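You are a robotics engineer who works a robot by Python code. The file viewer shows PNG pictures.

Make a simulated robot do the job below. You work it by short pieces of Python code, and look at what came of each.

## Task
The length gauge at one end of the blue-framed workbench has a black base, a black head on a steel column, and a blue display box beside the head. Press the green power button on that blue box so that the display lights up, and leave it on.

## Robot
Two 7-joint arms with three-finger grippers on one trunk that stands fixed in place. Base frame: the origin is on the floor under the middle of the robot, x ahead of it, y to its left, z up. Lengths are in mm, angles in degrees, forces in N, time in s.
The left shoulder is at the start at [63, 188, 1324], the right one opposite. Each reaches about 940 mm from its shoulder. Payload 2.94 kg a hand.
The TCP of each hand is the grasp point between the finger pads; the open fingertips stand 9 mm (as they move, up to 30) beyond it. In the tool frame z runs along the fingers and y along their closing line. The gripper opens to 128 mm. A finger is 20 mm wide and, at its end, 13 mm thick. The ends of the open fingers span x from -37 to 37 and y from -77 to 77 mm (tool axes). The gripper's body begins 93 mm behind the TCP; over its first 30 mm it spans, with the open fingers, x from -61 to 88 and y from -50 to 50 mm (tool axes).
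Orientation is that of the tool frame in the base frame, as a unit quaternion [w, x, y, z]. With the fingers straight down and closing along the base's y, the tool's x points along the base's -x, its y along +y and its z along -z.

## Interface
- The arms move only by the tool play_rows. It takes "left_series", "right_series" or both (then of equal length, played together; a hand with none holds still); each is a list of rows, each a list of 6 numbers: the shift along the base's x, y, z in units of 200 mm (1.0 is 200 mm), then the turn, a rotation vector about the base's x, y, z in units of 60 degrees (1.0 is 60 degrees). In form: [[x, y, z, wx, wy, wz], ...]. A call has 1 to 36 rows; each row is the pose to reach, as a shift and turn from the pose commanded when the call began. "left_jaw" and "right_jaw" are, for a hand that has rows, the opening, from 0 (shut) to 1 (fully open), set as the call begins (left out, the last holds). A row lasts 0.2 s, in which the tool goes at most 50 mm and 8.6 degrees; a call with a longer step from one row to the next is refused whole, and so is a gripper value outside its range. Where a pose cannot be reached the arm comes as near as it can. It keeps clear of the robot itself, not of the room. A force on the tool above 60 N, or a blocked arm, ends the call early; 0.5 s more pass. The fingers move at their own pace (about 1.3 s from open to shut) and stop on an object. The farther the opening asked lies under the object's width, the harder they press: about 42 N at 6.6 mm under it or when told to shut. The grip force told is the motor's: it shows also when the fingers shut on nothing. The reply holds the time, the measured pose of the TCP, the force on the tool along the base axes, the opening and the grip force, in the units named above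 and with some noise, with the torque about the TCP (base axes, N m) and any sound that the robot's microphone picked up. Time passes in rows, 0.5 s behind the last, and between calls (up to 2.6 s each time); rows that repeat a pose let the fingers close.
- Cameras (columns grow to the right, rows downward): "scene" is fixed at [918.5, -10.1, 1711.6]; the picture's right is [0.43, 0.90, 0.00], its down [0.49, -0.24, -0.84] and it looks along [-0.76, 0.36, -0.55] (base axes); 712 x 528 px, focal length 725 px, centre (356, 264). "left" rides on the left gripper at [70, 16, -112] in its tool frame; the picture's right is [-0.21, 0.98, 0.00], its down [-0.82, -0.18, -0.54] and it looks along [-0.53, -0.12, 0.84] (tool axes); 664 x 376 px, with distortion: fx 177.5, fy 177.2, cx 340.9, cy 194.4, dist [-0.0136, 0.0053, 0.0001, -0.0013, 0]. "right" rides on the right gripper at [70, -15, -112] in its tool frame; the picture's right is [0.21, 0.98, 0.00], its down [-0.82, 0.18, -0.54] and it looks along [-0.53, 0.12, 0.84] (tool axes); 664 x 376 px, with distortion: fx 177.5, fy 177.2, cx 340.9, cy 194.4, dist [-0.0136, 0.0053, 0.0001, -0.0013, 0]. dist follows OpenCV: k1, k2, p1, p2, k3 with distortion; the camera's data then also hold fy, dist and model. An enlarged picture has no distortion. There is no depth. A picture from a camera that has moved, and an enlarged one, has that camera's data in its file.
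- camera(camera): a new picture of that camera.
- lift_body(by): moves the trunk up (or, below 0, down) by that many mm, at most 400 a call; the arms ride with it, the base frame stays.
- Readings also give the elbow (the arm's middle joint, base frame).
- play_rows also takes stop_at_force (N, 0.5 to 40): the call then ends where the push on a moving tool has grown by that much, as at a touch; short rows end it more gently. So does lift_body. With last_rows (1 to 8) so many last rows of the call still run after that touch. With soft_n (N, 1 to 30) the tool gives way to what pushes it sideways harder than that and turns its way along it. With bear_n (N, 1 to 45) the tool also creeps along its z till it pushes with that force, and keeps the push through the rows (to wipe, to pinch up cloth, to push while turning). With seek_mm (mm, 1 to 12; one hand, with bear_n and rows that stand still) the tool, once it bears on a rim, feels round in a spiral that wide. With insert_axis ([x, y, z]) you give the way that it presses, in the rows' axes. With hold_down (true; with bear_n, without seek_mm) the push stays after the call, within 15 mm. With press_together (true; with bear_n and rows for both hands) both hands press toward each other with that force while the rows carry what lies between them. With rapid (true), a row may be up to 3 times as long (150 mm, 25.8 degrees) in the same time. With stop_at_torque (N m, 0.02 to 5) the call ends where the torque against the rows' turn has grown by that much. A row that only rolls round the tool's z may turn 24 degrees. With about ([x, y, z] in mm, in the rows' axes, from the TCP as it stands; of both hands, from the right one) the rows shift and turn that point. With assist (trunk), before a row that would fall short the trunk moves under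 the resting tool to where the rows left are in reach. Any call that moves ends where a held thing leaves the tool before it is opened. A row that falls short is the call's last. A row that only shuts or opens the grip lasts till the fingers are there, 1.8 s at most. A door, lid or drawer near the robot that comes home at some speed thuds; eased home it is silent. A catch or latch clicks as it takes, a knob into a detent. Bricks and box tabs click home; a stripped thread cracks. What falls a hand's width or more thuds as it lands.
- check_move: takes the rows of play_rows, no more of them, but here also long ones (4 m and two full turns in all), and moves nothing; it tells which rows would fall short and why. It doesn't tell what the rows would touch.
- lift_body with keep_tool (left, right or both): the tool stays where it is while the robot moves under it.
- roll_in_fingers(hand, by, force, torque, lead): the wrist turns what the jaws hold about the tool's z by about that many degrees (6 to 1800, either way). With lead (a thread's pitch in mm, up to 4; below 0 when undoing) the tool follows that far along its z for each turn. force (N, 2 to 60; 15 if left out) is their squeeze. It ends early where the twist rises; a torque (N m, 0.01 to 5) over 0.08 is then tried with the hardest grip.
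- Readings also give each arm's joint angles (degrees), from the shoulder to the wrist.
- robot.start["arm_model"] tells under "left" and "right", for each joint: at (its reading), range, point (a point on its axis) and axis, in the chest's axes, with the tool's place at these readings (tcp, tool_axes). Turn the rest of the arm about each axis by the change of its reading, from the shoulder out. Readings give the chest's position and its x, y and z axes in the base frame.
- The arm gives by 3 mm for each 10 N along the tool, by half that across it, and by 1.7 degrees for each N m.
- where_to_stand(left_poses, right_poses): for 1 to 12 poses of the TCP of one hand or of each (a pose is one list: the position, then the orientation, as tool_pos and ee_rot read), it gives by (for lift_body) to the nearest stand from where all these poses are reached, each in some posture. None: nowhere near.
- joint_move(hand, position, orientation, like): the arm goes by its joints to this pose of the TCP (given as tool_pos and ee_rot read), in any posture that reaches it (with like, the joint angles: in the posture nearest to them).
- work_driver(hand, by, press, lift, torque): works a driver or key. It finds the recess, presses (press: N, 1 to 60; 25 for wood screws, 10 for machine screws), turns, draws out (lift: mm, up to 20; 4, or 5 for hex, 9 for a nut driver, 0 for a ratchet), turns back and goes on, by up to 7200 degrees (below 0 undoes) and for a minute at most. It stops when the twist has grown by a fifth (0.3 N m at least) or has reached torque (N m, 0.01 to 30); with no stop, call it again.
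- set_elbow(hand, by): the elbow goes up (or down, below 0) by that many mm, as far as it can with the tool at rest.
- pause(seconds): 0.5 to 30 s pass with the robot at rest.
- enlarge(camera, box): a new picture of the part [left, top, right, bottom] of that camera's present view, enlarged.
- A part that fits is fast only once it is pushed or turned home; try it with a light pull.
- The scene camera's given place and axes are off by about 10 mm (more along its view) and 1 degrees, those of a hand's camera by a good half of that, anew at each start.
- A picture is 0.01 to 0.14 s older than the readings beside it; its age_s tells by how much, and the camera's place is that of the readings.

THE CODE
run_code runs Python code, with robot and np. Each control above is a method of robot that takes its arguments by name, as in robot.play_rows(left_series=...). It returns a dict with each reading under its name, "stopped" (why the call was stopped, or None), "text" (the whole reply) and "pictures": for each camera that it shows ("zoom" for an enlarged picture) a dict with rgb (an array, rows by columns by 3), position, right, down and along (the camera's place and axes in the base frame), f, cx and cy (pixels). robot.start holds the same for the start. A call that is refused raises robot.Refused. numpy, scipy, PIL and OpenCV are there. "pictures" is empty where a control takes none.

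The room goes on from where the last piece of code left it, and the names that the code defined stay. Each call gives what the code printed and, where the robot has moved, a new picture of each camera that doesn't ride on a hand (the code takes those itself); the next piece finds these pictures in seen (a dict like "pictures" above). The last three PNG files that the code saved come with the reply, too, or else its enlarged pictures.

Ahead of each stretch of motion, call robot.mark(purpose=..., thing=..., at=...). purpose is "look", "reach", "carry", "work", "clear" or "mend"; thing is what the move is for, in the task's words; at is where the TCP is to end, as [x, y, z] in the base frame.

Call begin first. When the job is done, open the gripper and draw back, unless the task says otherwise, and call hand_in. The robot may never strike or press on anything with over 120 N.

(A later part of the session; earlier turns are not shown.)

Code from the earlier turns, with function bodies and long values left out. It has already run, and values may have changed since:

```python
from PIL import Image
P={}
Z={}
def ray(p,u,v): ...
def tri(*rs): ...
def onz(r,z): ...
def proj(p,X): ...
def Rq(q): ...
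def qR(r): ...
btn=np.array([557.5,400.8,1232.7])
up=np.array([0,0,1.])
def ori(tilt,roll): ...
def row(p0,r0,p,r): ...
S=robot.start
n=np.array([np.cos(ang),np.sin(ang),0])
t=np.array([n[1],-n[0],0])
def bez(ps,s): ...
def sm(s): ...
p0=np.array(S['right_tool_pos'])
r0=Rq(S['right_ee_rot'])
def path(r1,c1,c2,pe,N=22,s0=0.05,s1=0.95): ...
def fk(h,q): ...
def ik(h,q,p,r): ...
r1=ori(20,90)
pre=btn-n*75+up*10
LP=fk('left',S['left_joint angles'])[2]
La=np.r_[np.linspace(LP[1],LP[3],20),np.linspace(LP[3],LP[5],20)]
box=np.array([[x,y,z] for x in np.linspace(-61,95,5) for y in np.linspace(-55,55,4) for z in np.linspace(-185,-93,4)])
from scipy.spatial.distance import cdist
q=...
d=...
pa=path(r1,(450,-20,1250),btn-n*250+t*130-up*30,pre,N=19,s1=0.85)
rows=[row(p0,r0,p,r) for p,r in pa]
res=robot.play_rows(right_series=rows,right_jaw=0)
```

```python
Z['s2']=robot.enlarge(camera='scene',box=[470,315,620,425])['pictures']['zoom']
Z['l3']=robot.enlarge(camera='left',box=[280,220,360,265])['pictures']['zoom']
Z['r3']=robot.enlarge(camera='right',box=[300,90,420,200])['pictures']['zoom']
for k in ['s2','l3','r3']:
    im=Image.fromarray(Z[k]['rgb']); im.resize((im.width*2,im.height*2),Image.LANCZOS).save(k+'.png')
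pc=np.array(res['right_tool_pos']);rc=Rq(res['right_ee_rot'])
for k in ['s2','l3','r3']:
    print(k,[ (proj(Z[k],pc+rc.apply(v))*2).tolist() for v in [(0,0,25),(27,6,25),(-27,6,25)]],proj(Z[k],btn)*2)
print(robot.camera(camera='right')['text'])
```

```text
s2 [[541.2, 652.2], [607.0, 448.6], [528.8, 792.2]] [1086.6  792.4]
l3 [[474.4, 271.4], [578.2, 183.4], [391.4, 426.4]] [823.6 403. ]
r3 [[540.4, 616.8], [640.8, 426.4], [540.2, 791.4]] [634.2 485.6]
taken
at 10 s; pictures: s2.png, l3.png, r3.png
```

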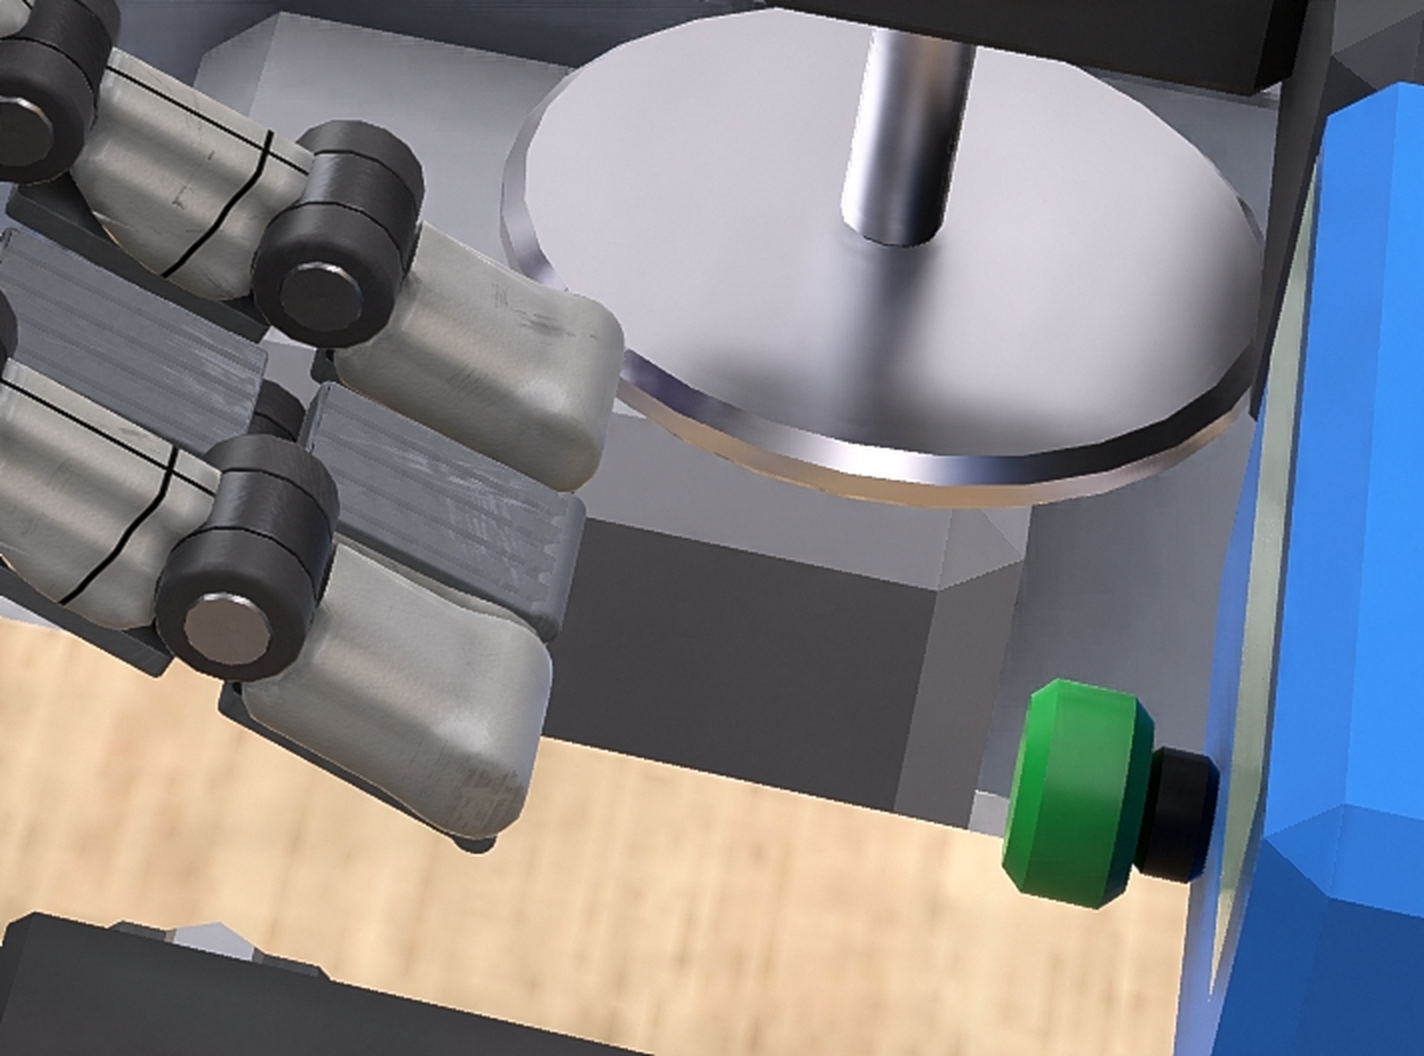

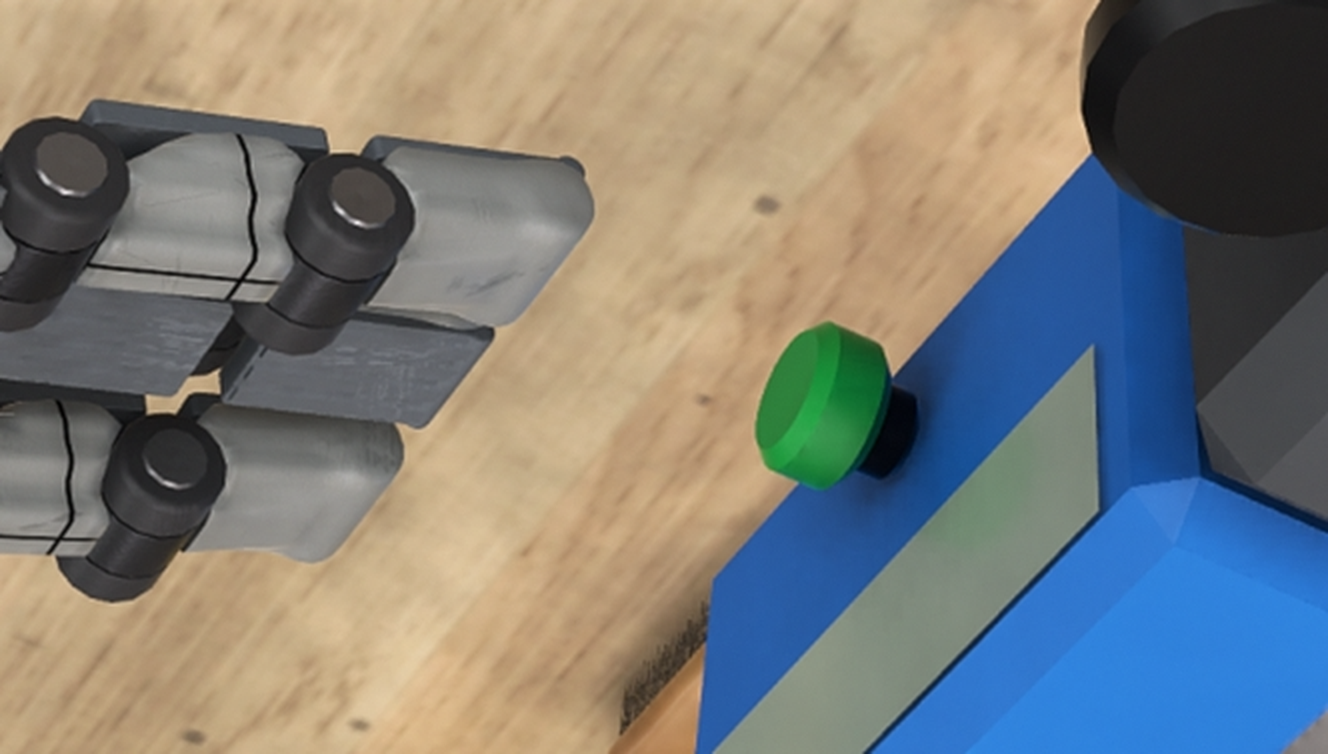

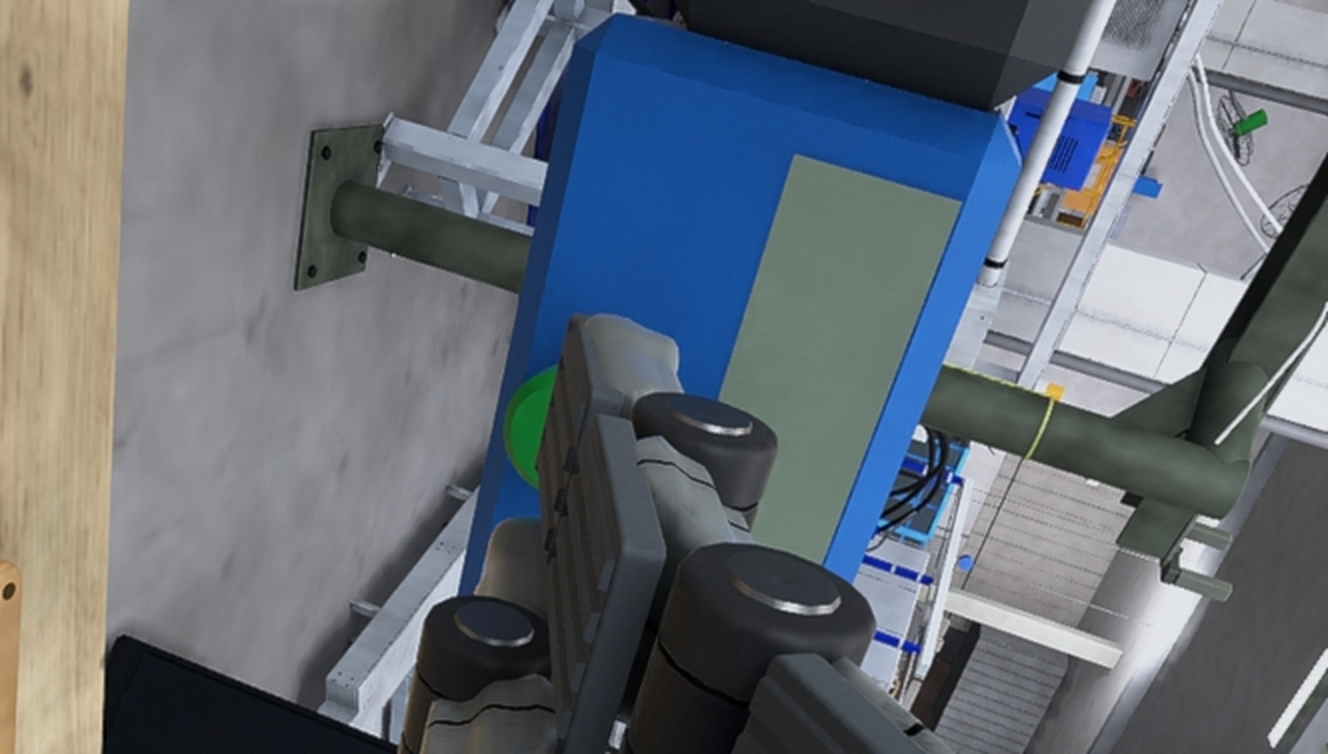

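```python
def T2(a,b): return tri(ray(Z['s2'],a[0]/2,a[1]/2),ray(Z['l3'],b[0]/2,b[1]/2))
tip=T2((571,570),(458,378));face=T2((1018,785),(790,388));root=T2((1208,820),(888,430))
e1=T2((586,503),(494,333));e2=T2((555,636),(425,426))
Bm=np.array([n,t,up])
print(tip,face,root,e1,e2)
print('face-tip n,t,up',Bm@(face[0]-tip[0]),'root-face',Bm@(root[0]-face[0]),'edge',Bm@(e2[0]-e1[0]))
print('tip in tool',rc.inv().apply(tip[0]-pc))
print('meas-cmd',Bm@(pc-pre),(rc*r1.inv()).as_rotvec(degrees=True))
# hand cam check
for nm,uv in [('btn',(560,432)),('finger top corner',(577,314)),('mid corner',(545,520))]:
    o,d=ray(Z['r3'],uv[0]/2,uv[1]/2)
    if nm=='btn':
        for dn in (66,70,74):
            X=o+d*((pc+n*dn-o)@n)/(d@n);print(dn,Bm@(X-pc))
    else:
        ot=rc.inv().apply(o-pc);dt=rc.inv().apply(d)
        for zz in (22,26,30): print(nm,ot+dt*(zz-ot[2])/dt[2])
```

```text
(array([ 523.7,  361. , 1250. ]), [0.2, 0.2]) (array([ 553.6,  396.4, 1232.2]), [0.6, 0.6]) (array([ 565.5,  408.6, 1232.5]), [0.5, 0.5]) (array([ 516.4,  368.3, 1250.2]), [0.2, 0.2]) (array([ 531.1,  353.8, 1250.1]), [0.4, 0.4])
face-tip n,t,up [ 46.17407281  -3.8890873  -17.8       ] root-face [17.04127343 -0.21213203  0.3       ] edge [ 0.14142136 20.64751801 -0.1       ]
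tip in tool [-3.77590619 14.4532063  21.66696472]
meas-cmd [-2.35748186  0.42426407  1.2       ] [-0.18334863  0.06223816 -0.11690731]
66 [ 66.          -8.99806985 -22.70940446]
70 [ 70.          -7.59484158 -23.73612555]
74 [ 74.          -6.19161332 -24.76284664]
finger top corner [38.63510193 -4.55357742 22.        ]
finger top corner [37.67693247 -4.18566525 26.        ]
finger top corner [36.71876301 -3.81775308 30.        ]
mid corner [14.40489867 -2.66310577 22.        ]
mid corner [12.72185194 -2.23863775 26.        ]
mid corner [11.03880521 -1.81416972 30.        ]
at 10 s; pictures: none, as the robot has not moved
```

```python
def onplane(r,p,nn):
    o,d=r; return o+d*((p-o)@nn)/(d@nn)
tp=tip[0]
X=onplane(ray(Z['s2'],484/2,850/2),tp+t*37,t);print('near pad corner',rc.inv().apply(X-tp))
X=onplane(ray(Z['l3'],580/2,160/2),tp-t*37,t);print('far pad corner',rc.inv().apply(X-tp))
# display corners on the box face
for uv in [(1093,346),(1098,512),(1132,487)]:
    X=onplane(ray(Z['l3'],uv[0]/2,uv[1]/2),root[0],n);print('disp rel. root',Bm@(X-root[0]))
for dn in (84,88,92):
  print(dn,[ (Bm@(onplane(ray(Z['r3'],uv[0]/2,uv[1]/2),pc+n*dn,n)-pc)).round(1) for uv in [(795,154),(961,203),(977,157),(598,55)]])
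Z['r4']=robot.enlarge(camera='right',box=[318,128,378,188])['pictures']['zoom']
im=Image.fromarray(Z['r4']['rgb']); im=im.resize((im.width*2,im.height*2),Image.LANCZOS)
from PIL import ImageDraw
dr=ImageDraw.Draw(im)
for xs,ys in [((17,37),(0,13)),((-10,10),(-13,0))]:
    pts=[tuple(proj(Z['r4'],pc+rc.apply([x,y,27]))*2) for x,y in [(xs[0],ys[0]),(xs[1],ys[0]),(xs[1],ys[1]),(xs[0],ys[1]),(xs[0],ys[0])]]
    dr.line(pts,fill='red')
fb=pc+rc.apply([0,0,27])+face[0]-tp
dr.line([tuple(proj(Z['r4'],fb+n*2+11*(t*np.cos(a)+up*np.sin(a)))*2) for a in np.linspace(0,6.3,30)],fill='yellow')
im.save('r4.png')
```

```text
near pad corner [-36.99737924  -5.7170011   -0.52676018]
far pad corner [37.00469185 -6.89215691 -0.11177061]
disp rel. root [-4.30880527e-15 -5.07197396e+01  2.33463268e+01]
disp rel. root [-5.58454038e-15 -5.06324596e+01  4.92989273e+01]
disp rel. root [-3.58912301e-15 -5.78248117e+01  5.06737506e+01]
84 [array([ 84. , -53.5,  -2.8]), array([ 84. , -53.3,  21.9]), array([ 84. , -59.4,  21.7]), array([ 84. , -59. , -35.1])]
88 [array([ 88. , -53.2,  -3.3]), array([ 88. , -53. ,  21.9]), array([ 88. , -59.1,  21.7]), array([ 88. , -58.8, -36.3])]
92 [array([ 92. , -52.8,  -3.8]), array([ 92. , -52.6,  21.9]), array([ 92. , -58.9,  21.6]), array([ 92. , -58.5, -37.5])]
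at 12 s; pictures: r4.png
```

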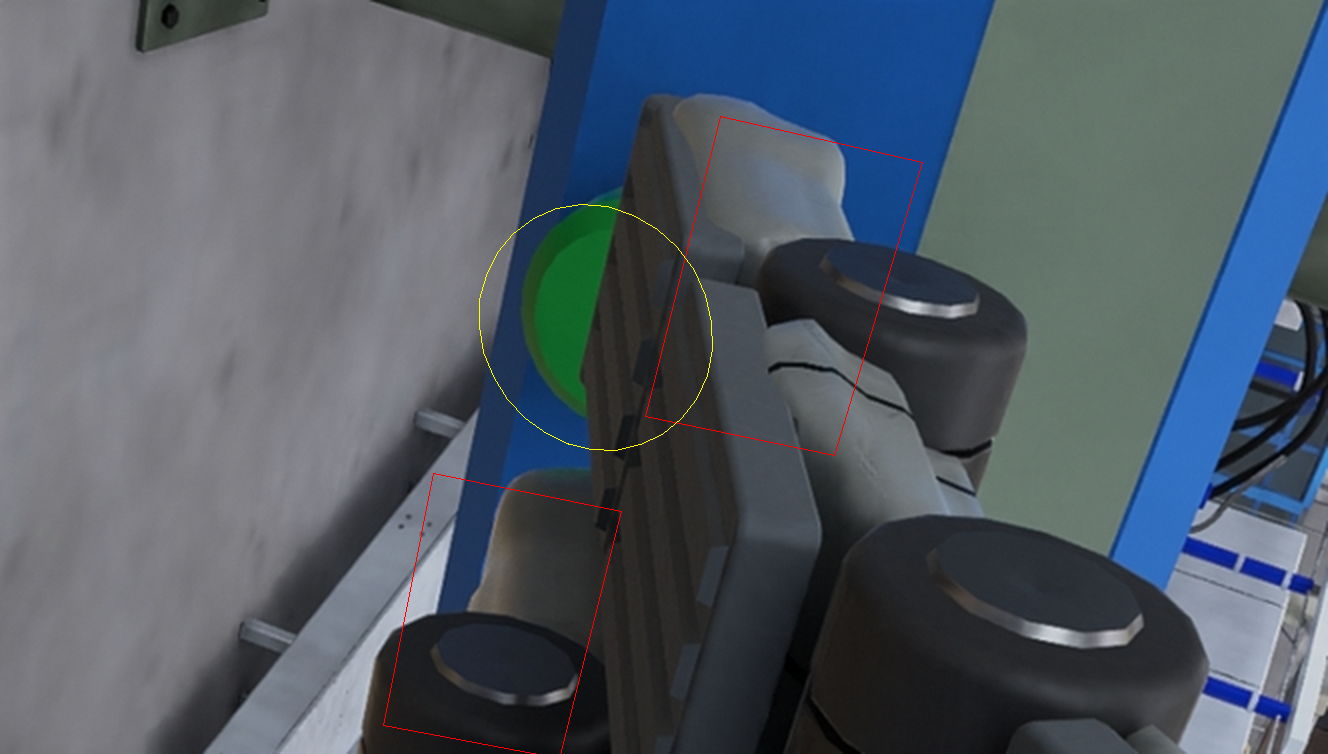

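```python
lat=t*-3.7+up*-15.5
ds=[n*(40*i/8)+lat*sm(i/8) for i in range(1,9)]
ds+=[n*d+lat for d in (43,45,47,48.5,50,51.5,53,54.5,56,57.5)]
ds+=[n*d+lat for d in (49,35)]
rows=[list(d/200)+[0,0,0] for d in ds]
print(robot.check_move(right_series=rows)['text'])
robot.mark(purpose='work',thing='green power button',at=[float(v) for v in pre+n*52+lat])
res=robot.play_rows(right_series=rows,stop_at_force=11,last_rows=2)
print(res['text'])
Z['l4']=robot.enlarge(camera='left',box=[285,222,395,288])['pictures']['zoom']
Z['r5']=robot.enlarge(camera='right',box=[300,70,460,230])['pictures']['zoom']
for k in ['l4','r5']: Image.fromarray(Z[k]['rgb']).save(k+'.png')
print(Bm@(np.array(res['right_tool_pos'])-pre))
```

```text
every row is in reach
time_s: 18.6
left_tool_pos: [317.9, 479.2, 1404.5]
left_ee_rot: [0.0, 0.0, 1.0, 0.002]
left_contact_force: [-0.5, -0.9, -0.2]
left_ft_torque: [0.0, 0.05, -0.01]
left_grip_width: 127.9
left_gripper_force: 0.1
left_joint angles: [131.9, 23.8, 74.0, 99.2, 57.2, 113.0, 72.2]
left_elbow: [386.4, 184.3, 1496.2]
right_tool_pos: [529.0, 378.2, 1226.8]
right_ee_rot: [0.219, 0.312, 0.759, 0.528]
right_contact_force: [0.1, 1.0, -0.9]
right_ft_torque: [0.0, 0.01, 0.0]
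right_grip_width: 0.0
right_gripper_force: 0.1
right_joint angles: [109.2, 15.4, -75.8, 96.9, -156.9, 60.3, -9.0]
right_elbow: [420.9, -115.5, 1324.0]
right joints allow a turn about the tool's z of: [200.0, -20.0]
a touch in row 19; it went on from row 20
trunk travel left (down, up): [-503.0, 44.0]
chest position: [19.0, 0.1, 1301.4]
chest axes: [[0.9587, 0.0001, -0.2845], [0.0, 1.0, 0.0003], [0.2845, -0.0002, 0.9587]]
heard: click
[ 38.86684348  -4.17193001 -15.9       ]
at 19 s; pictures: scene, l4.png, r5.png
```

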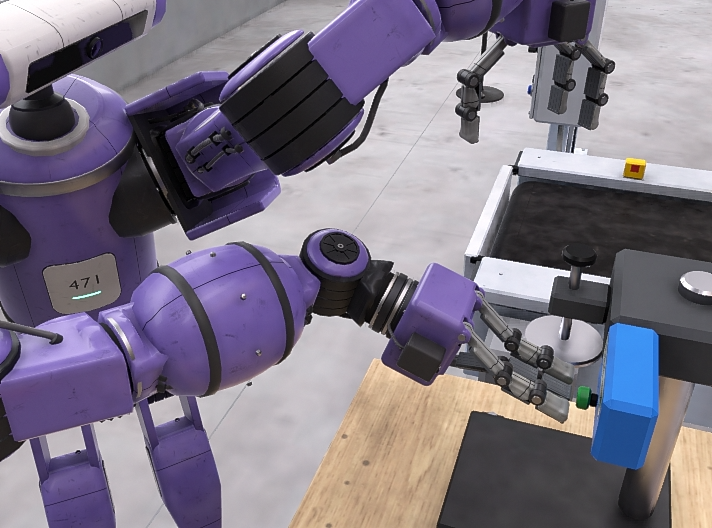

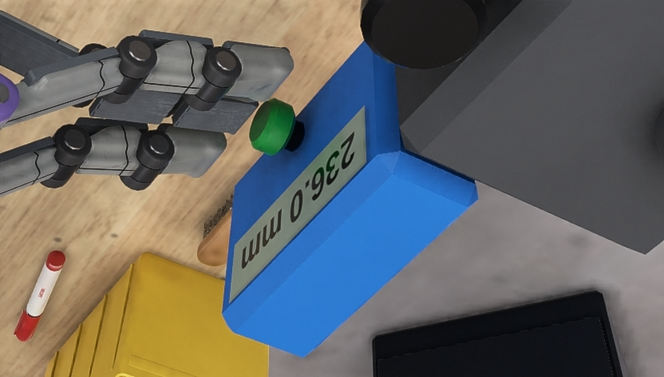

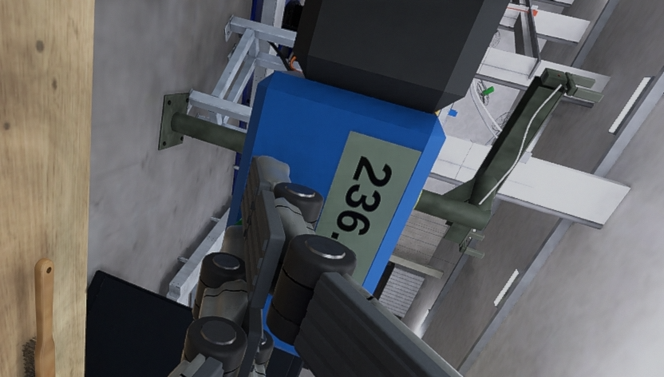

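```python
pc=np.array(res['right_tool_pos'])
D=-n*120+t*20
ss=[0.1,0.26,0.46,0.66,0.83,0.95,1.0]
rows=[list(D*s/200)+[0,0,0] for s in ss]
cl=[int(cdist(pc+D*s+r1.apply(box),La).min()) for s in ss]
c=robot.check_move(right_series=rows)['text'];print(cl,c)
if min(cl)>90 and c.startswith('every'):
    robot.mark(purpose='clear',thing='green power button',at=[float(v) for v in pc+D])
    res=robot.play_rows(right_series=rows,right_jaw=1)
    print(res['text'])
    Z['l4']=robot.enlarge(camera='left',box=[260,160,450,295])['pictures']['zoom']
    Z['r5']=robot.enlarge(camera='right',box=[300,70,460,190])['pictures']['zoom']
    for k in ['l4','r5']: Image.fromarray(Z[k]['rgb']).save(k+'.png')
```

```text
[165, 153, 139, 124, 112, 104, 100] every row is in reach
time_s: 23.3
left_tool_pos: [318.1, 479.6, 1404.4]
left_ee_rot: [0.0, 0.0, 1.0, 0.001]
left_contact_force: [-1.3, 0.2, -0.2]
left_ft_torque: [0.0, 0.03, -0.03]
left_grip_width: 127.9
left_gripper_force: 0.1
left_joint angles: [132.1, 23.9, 73.9, 99.1, 57.2, 113.1, 72.2]
left_elbow: [386.4, 184.3, 1496.2]
right_tool_pos: [458.6, 277.6, 1227.4]
right_ee_rot: [0.219, 0.312, 0.757, 0.531]
right_contact_force: [0.2, -0.1, -1.0]
right_ft_torque: [-0.01, 0.0, -0.03]
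right_grip_width: 127.9
right_gripper_force: 0.0
right_joint angles: [105.7, 27.3, -75.4, 123.1, -159.8, 73.0, -3.8]
right_elbow: [432.0, -193.6, 1322.5]
right joints allow a turn about the tool's z of: [200.0, -30.0]
trunk travel left (down, up): [-503.0, 44.0]
chest position: [17.8, 0.8, 1301.5]
chest axes: [[0.9581, -0.0001, -0.2865], [0.0001, 1.0, -0.0001], [0.2865, 0.0, 0.9581]]
at 23 s; pictures: scene, l4.png, r5.png
```

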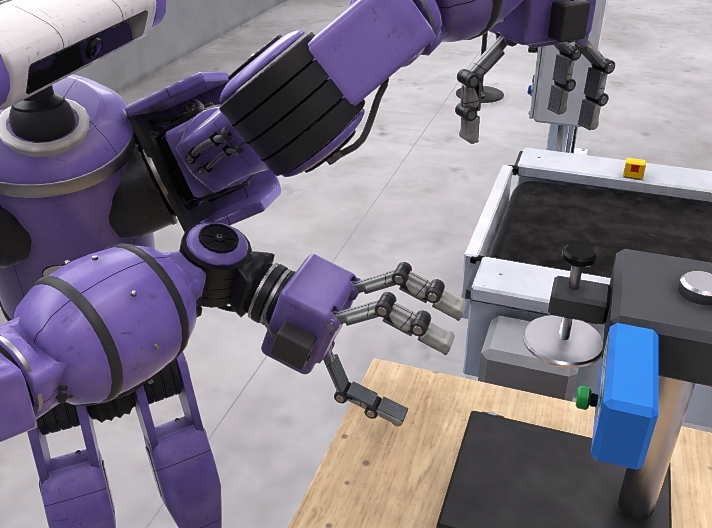

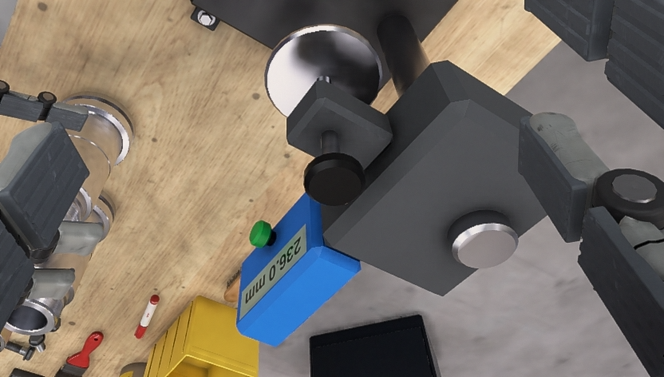

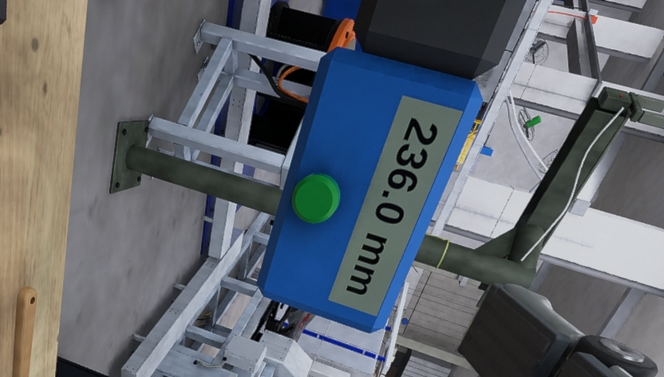

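Request:
hand_in()

```text
Handed in.
```

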